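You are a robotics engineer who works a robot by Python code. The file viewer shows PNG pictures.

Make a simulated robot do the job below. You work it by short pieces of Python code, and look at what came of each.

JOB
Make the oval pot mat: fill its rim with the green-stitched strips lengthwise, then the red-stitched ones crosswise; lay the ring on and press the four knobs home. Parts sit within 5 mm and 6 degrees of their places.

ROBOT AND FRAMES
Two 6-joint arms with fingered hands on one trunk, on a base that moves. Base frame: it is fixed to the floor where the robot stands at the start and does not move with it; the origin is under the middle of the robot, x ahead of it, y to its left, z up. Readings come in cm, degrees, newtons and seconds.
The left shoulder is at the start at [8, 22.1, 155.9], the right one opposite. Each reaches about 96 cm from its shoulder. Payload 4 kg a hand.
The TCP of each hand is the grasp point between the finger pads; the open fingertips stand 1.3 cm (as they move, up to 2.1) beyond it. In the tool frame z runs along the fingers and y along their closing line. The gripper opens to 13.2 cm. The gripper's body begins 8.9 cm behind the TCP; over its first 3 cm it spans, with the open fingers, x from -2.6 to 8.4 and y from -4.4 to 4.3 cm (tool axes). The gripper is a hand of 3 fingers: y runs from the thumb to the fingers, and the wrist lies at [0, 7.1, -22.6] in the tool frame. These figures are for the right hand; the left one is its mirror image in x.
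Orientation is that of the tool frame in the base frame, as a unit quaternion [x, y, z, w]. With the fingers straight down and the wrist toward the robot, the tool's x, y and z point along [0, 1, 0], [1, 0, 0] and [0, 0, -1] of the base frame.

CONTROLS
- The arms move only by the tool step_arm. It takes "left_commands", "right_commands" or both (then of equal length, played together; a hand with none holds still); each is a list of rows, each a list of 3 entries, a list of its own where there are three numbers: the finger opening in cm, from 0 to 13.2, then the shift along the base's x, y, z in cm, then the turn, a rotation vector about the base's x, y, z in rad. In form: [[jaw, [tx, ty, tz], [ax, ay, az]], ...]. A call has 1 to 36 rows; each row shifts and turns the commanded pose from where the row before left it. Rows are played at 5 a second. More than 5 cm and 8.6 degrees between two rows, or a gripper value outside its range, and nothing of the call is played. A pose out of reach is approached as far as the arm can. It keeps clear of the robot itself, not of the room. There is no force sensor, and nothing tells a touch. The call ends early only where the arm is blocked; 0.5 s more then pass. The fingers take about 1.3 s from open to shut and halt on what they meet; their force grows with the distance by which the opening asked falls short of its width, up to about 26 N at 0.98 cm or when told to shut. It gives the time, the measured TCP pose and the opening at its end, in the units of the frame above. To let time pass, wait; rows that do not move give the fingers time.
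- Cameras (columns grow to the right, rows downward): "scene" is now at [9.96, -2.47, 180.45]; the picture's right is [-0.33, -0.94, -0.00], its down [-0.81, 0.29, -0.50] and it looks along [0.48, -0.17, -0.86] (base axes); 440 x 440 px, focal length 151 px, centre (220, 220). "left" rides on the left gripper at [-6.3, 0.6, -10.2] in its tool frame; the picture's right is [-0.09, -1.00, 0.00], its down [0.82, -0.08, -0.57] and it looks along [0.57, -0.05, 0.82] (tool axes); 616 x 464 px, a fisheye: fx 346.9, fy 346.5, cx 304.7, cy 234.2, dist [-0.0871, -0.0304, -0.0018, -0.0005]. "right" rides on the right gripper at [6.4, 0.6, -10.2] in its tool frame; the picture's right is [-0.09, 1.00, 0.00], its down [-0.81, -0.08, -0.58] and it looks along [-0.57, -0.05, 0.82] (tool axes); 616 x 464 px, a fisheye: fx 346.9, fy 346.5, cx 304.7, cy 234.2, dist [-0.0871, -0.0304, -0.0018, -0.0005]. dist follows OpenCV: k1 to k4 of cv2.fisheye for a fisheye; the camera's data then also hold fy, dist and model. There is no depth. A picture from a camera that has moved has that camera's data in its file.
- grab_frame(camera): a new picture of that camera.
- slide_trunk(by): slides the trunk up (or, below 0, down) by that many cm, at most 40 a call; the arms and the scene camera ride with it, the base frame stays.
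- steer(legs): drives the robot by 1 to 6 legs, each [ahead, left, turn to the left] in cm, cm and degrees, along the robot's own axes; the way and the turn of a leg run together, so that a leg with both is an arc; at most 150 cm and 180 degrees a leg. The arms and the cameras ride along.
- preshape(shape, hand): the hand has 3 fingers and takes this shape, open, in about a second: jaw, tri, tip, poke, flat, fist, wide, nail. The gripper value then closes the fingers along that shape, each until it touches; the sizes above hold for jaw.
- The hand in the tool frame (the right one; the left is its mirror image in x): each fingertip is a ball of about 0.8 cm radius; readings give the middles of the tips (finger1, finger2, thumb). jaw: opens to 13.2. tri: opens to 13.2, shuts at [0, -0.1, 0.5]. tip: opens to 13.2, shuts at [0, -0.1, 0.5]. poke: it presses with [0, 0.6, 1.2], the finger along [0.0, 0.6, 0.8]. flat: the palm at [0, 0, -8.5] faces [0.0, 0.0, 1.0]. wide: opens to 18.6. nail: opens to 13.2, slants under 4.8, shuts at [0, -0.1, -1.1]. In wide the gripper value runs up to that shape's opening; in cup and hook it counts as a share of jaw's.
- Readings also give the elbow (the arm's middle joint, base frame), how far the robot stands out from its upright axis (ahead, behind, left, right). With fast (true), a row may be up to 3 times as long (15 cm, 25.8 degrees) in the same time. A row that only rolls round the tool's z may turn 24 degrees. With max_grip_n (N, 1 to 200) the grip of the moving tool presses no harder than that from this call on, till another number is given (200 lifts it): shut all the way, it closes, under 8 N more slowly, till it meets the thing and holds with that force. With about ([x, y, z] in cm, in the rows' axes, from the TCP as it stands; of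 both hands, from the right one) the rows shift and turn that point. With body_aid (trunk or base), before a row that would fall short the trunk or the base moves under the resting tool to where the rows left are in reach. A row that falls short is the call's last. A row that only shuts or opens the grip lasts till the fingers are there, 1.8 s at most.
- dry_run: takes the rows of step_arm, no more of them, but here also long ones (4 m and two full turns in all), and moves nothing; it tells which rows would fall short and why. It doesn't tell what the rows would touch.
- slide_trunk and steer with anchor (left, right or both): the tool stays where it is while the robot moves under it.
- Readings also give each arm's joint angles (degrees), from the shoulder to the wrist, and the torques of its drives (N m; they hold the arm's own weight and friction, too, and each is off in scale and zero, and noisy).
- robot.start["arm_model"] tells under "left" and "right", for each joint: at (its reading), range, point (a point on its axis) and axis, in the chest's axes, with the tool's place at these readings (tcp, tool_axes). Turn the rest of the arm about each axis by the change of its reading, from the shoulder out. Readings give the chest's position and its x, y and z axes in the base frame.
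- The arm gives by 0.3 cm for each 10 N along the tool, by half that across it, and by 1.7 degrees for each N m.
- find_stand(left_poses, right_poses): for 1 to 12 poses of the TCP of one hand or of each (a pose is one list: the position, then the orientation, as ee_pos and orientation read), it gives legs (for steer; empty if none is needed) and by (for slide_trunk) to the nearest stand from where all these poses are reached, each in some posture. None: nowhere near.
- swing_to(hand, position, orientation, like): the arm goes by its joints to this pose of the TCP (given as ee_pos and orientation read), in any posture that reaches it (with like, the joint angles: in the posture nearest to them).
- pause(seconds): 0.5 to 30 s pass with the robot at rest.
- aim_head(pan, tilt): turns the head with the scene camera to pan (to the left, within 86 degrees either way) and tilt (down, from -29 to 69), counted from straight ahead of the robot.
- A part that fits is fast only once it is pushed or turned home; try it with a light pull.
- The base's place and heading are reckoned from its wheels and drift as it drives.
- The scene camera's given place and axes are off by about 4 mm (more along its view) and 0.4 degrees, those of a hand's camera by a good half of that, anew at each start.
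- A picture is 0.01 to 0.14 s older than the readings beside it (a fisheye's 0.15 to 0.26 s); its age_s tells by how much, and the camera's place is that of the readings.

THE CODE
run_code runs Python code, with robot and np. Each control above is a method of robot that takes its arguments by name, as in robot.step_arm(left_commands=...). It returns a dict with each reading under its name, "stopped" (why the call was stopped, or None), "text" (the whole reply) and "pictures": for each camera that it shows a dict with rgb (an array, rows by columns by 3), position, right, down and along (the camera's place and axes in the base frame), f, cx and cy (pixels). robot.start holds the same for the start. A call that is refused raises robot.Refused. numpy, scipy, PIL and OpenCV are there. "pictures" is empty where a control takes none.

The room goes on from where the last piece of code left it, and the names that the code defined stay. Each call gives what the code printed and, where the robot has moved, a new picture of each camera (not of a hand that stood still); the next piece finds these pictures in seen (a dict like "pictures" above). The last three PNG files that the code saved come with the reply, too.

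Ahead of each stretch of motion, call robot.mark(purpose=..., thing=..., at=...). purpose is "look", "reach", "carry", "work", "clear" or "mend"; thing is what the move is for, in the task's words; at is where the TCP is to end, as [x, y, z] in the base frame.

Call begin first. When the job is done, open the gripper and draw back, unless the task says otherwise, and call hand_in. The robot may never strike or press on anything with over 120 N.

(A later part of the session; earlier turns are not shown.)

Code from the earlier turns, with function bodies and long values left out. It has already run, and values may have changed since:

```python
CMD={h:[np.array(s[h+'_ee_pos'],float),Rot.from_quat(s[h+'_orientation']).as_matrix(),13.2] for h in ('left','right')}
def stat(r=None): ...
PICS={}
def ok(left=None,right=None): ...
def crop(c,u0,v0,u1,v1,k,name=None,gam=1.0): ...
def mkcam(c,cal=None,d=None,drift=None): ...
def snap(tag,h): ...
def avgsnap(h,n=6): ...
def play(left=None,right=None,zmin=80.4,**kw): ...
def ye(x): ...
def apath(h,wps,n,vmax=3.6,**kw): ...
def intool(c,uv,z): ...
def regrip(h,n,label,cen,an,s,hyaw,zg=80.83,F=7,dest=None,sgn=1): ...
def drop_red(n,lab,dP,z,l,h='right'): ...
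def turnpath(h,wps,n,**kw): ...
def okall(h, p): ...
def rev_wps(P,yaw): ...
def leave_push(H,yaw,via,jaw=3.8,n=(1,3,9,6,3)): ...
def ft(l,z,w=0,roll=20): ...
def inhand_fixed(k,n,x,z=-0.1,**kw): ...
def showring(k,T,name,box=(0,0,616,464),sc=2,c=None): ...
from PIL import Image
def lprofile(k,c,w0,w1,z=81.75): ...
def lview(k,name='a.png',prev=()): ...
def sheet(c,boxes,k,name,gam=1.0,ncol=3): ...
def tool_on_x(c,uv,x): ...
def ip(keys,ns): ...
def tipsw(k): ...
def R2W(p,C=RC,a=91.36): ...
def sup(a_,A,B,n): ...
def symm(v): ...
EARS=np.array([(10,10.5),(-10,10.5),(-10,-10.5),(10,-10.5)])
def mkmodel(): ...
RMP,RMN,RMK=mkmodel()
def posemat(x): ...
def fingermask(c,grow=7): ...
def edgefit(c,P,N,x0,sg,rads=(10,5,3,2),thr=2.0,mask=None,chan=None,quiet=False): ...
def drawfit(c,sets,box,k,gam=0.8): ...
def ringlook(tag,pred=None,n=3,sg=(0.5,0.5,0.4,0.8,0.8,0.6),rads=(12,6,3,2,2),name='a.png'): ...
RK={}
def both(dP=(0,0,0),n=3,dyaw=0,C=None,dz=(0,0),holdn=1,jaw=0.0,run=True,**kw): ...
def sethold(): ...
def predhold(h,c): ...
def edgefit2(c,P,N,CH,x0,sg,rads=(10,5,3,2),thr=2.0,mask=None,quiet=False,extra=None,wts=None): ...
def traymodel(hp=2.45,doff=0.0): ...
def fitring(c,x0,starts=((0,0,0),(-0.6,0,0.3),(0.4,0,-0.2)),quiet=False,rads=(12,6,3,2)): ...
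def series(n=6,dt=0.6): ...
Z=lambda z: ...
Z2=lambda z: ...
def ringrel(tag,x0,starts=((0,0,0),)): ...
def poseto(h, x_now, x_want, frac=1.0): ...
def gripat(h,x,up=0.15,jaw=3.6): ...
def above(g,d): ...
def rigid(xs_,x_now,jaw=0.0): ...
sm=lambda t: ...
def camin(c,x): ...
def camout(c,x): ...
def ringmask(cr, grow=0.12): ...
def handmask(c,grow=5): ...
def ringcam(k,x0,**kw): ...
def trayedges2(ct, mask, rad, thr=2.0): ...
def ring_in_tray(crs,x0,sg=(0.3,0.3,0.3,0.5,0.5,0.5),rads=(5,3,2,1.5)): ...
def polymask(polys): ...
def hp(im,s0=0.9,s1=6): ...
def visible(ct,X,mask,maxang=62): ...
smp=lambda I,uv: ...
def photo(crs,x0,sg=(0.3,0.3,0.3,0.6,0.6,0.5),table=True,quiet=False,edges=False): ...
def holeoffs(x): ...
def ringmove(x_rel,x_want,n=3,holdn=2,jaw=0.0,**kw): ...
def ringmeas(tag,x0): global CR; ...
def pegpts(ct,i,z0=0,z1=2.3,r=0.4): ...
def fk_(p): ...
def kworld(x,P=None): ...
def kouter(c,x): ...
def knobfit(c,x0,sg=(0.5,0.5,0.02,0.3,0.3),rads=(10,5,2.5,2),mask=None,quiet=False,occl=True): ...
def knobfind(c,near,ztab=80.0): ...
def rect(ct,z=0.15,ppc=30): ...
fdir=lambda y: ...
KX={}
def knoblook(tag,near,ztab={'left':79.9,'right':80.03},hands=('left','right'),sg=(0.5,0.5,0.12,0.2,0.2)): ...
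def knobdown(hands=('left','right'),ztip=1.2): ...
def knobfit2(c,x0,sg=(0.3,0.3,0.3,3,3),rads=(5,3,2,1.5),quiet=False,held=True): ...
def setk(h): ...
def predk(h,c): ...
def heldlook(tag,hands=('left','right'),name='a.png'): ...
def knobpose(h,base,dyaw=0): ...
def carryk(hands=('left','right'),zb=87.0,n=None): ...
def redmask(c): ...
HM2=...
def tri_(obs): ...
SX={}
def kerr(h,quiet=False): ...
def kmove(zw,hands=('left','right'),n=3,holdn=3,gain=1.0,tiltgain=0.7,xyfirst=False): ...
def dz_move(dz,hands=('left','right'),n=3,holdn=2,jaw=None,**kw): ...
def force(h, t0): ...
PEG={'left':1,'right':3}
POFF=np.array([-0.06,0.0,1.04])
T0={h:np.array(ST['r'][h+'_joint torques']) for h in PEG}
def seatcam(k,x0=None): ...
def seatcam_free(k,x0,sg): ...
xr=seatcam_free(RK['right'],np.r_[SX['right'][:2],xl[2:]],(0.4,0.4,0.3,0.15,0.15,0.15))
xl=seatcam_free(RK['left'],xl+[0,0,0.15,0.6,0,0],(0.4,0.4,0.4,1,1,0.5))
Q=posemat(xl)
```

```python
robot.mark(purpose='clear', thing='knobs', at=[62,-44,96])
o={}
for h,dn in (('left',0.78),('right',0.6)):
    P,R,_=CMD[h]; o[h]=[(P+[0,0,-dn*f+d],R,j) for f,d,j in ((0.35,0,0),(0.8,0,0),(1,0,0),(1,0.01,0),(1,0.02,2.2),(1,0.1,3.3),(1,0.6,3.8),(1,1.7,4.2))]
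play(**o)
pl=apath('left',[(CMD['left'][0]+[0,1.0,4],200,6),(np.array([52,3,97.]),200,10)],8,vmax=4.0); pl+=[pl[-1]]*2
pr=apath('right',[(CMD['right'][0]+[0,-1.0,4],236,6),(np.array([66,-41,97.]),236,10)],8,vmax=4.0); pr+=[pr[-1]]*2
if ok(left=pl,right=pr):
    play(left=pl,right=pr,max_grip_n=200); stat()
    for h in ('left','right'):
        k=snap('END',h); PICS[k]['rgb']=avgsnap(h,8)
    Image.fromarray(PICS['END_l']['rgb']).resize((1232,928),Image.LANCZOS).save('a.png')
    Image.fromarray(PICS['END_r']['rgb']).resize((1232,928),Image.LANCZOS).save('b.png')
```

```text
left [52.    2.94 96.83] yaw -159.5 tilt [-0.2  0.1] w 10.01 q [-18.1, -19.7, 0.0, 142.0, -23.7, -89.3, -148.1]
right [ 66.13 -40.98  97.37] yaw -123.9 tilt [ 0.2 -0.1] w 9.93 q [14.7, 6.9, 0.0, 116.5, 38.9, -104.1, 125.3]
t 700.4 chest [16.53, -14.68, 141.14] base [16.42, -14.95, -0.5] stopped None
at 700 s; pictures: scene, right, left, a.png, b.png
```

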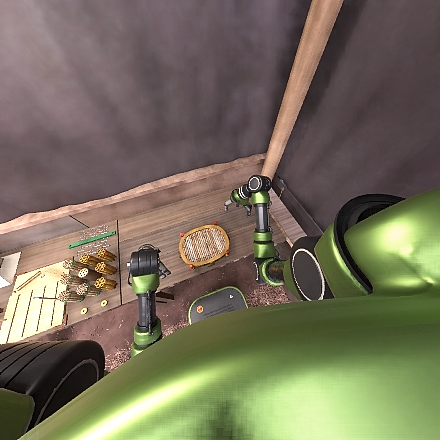

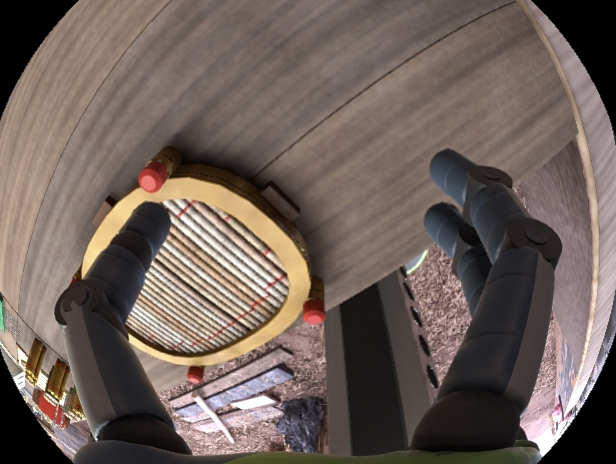

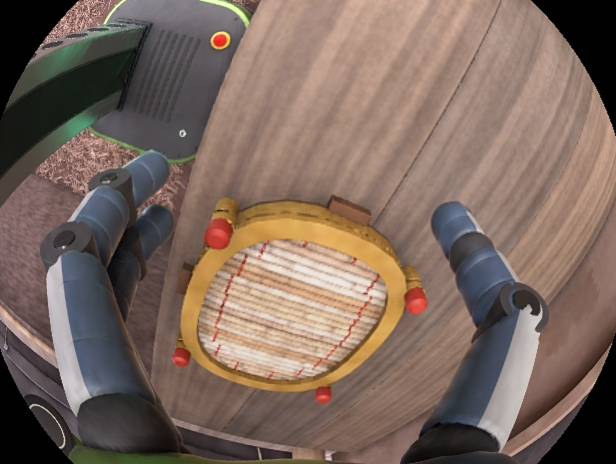

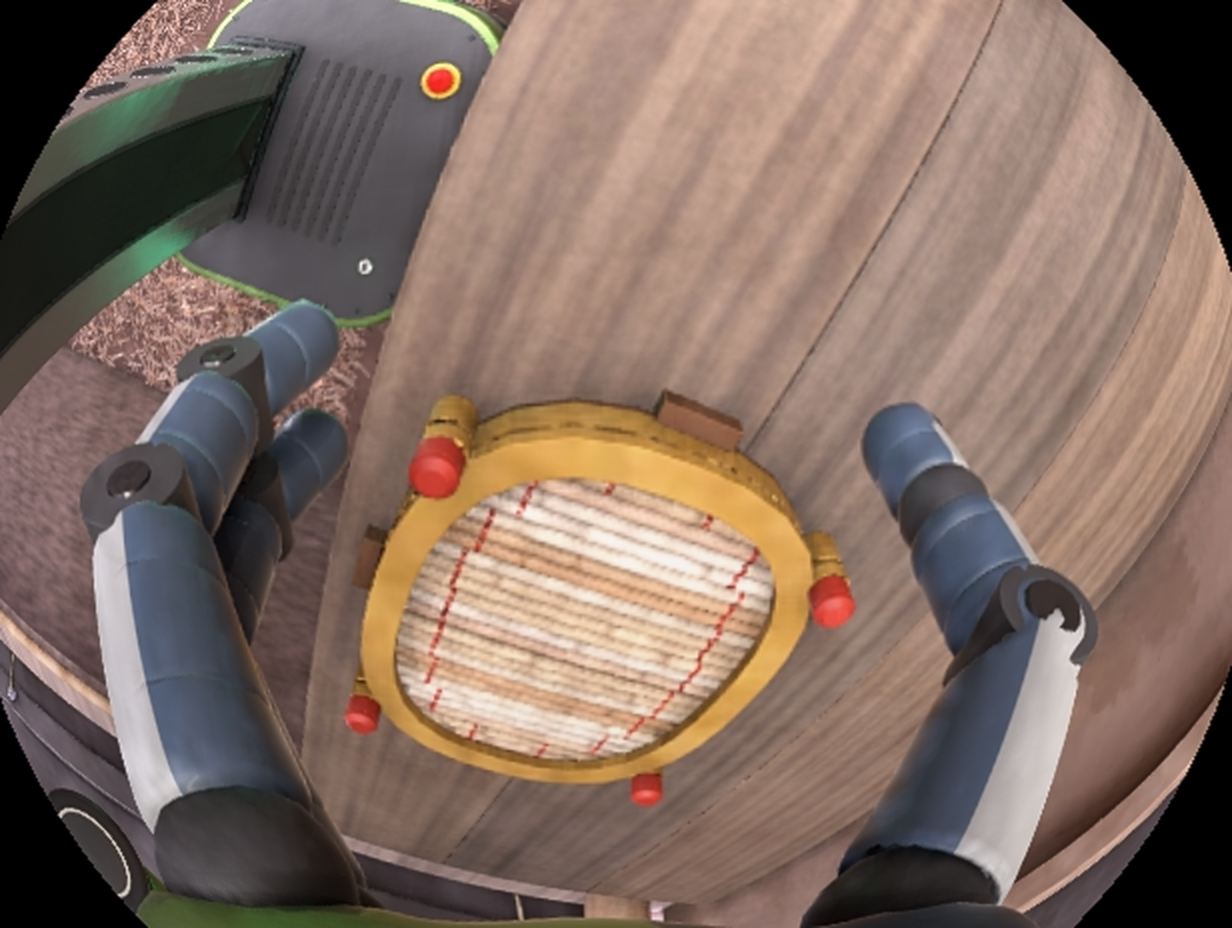

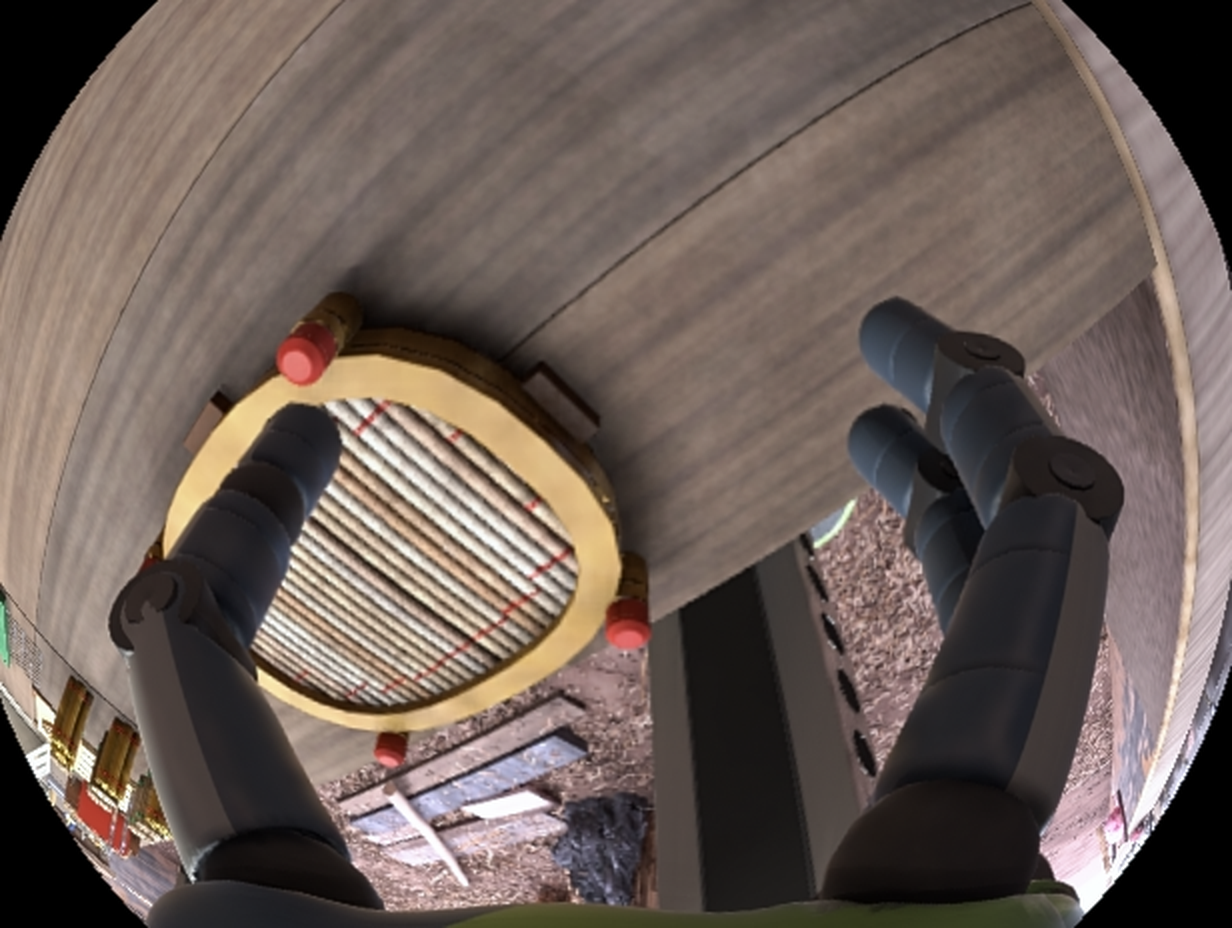

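```python
r = robot.grab_frame(camera="scene")
from PIL import Image
im = Image.fromarray(r["pictures"]["scene"]["rgb"]).resize((1100,1100), Image.LANCZOS)
im.save("/tmp/final_scene.png")
for c in ("left","right"):
    r = robot.grab_frame(camera=c)
    Image.fromarray(r["pictures"][c]["rgb"]).resize((1232,928), Image.LANCZOS).save(f"/tmp/final_{c}.png")
print(r["text"][:1200])
```

```text
taken
at 700 s; pictures: final_scene.png, final_left.png, final_right.png
```

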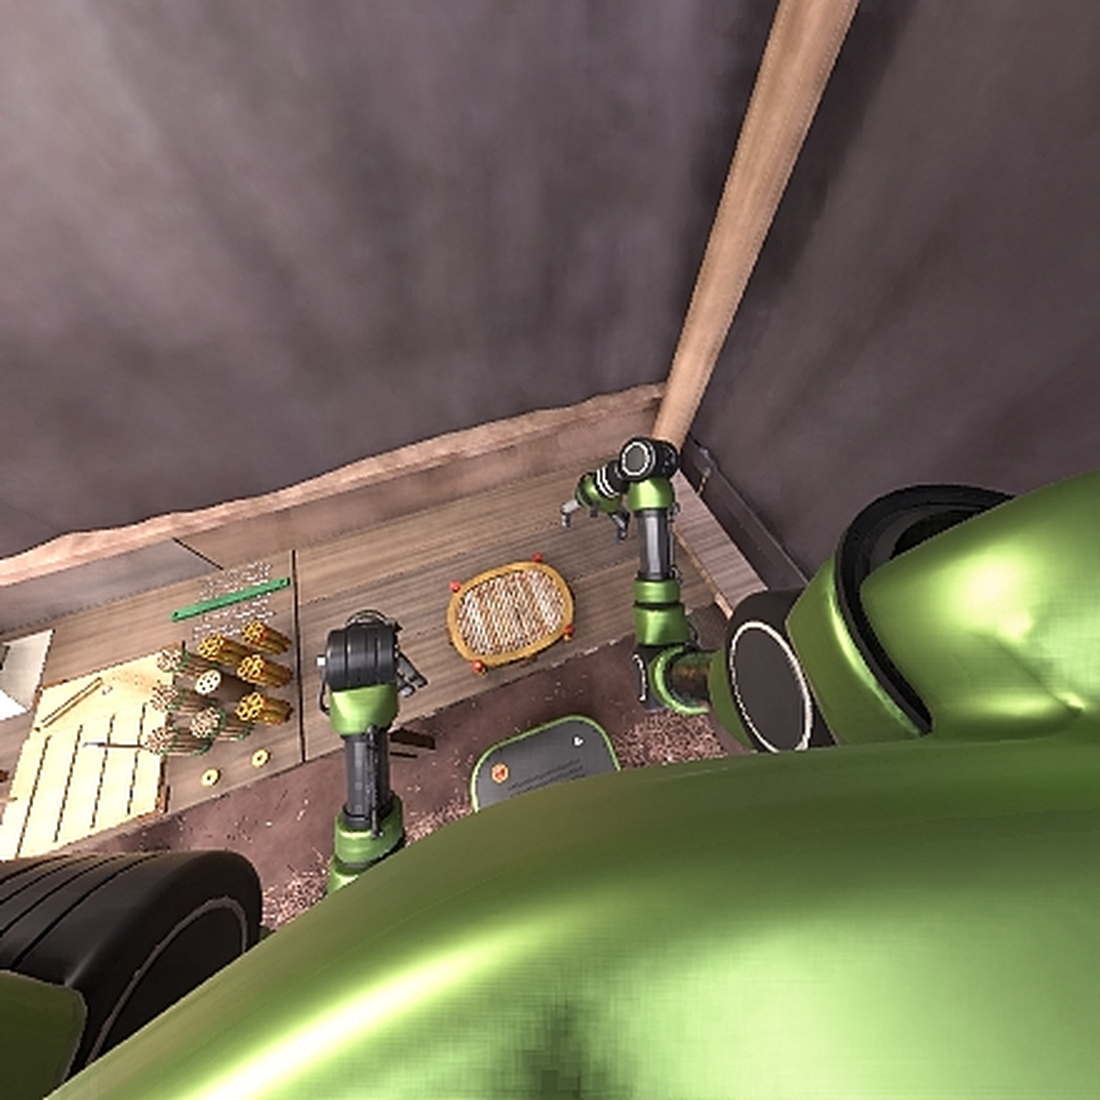

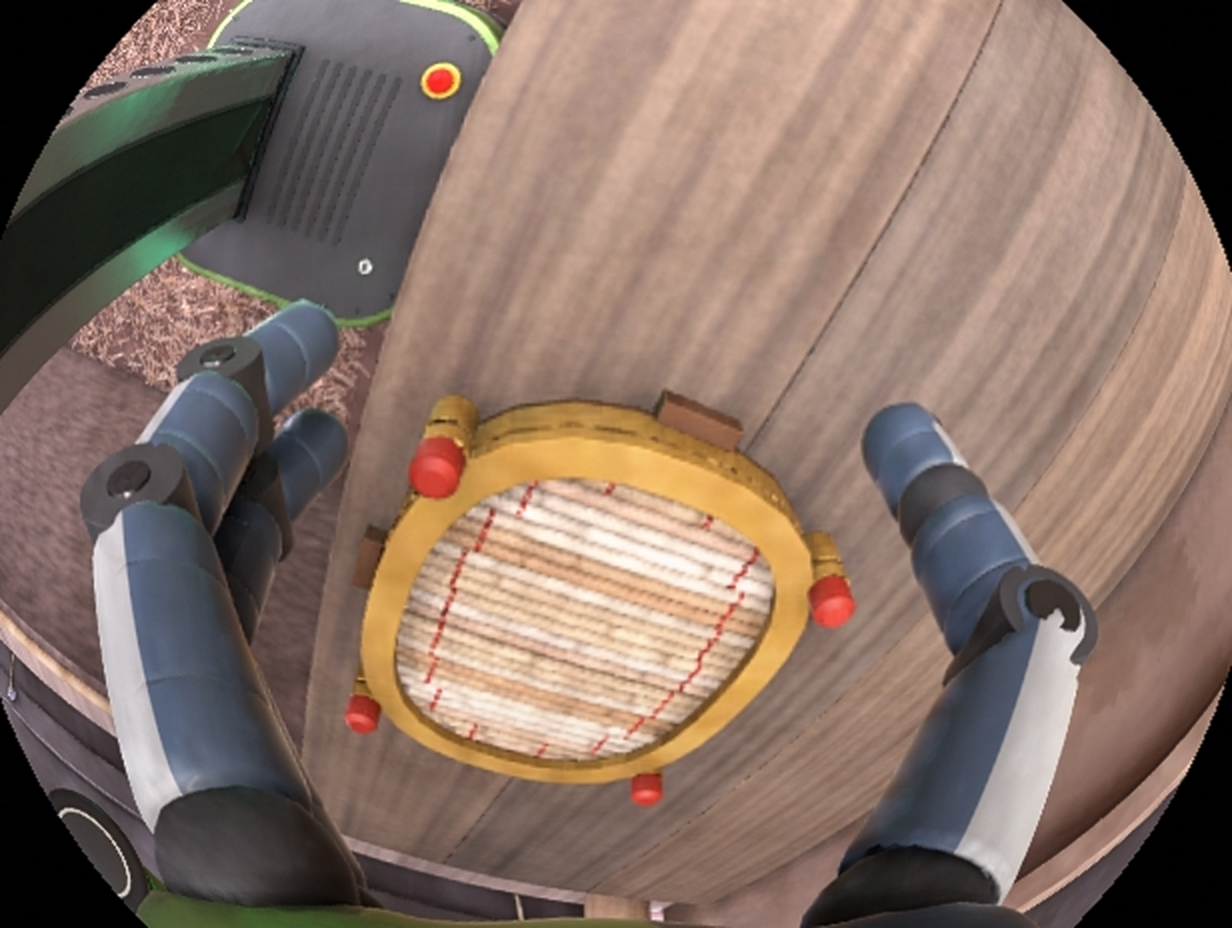

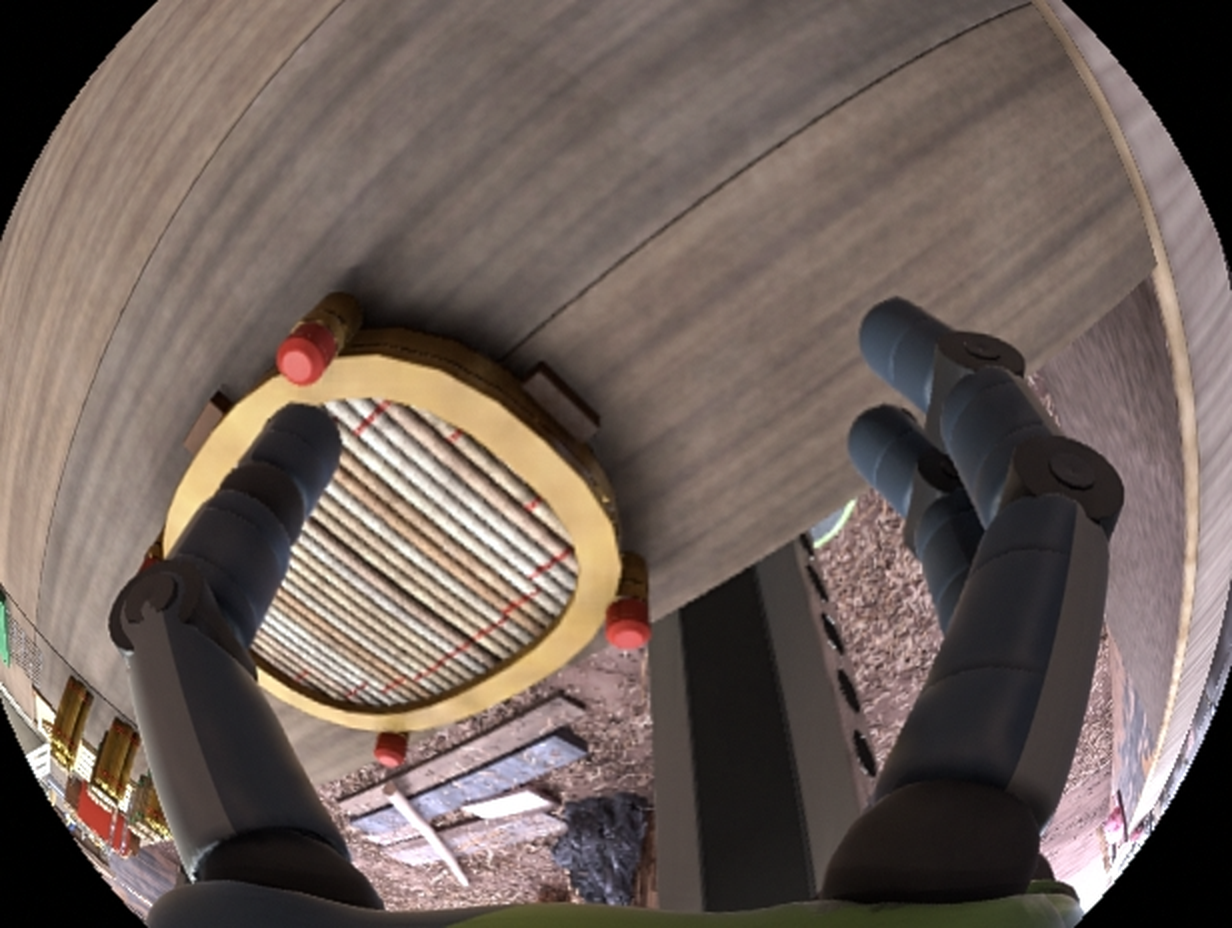

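Request:
hand_in()

```text
Handed in.
```

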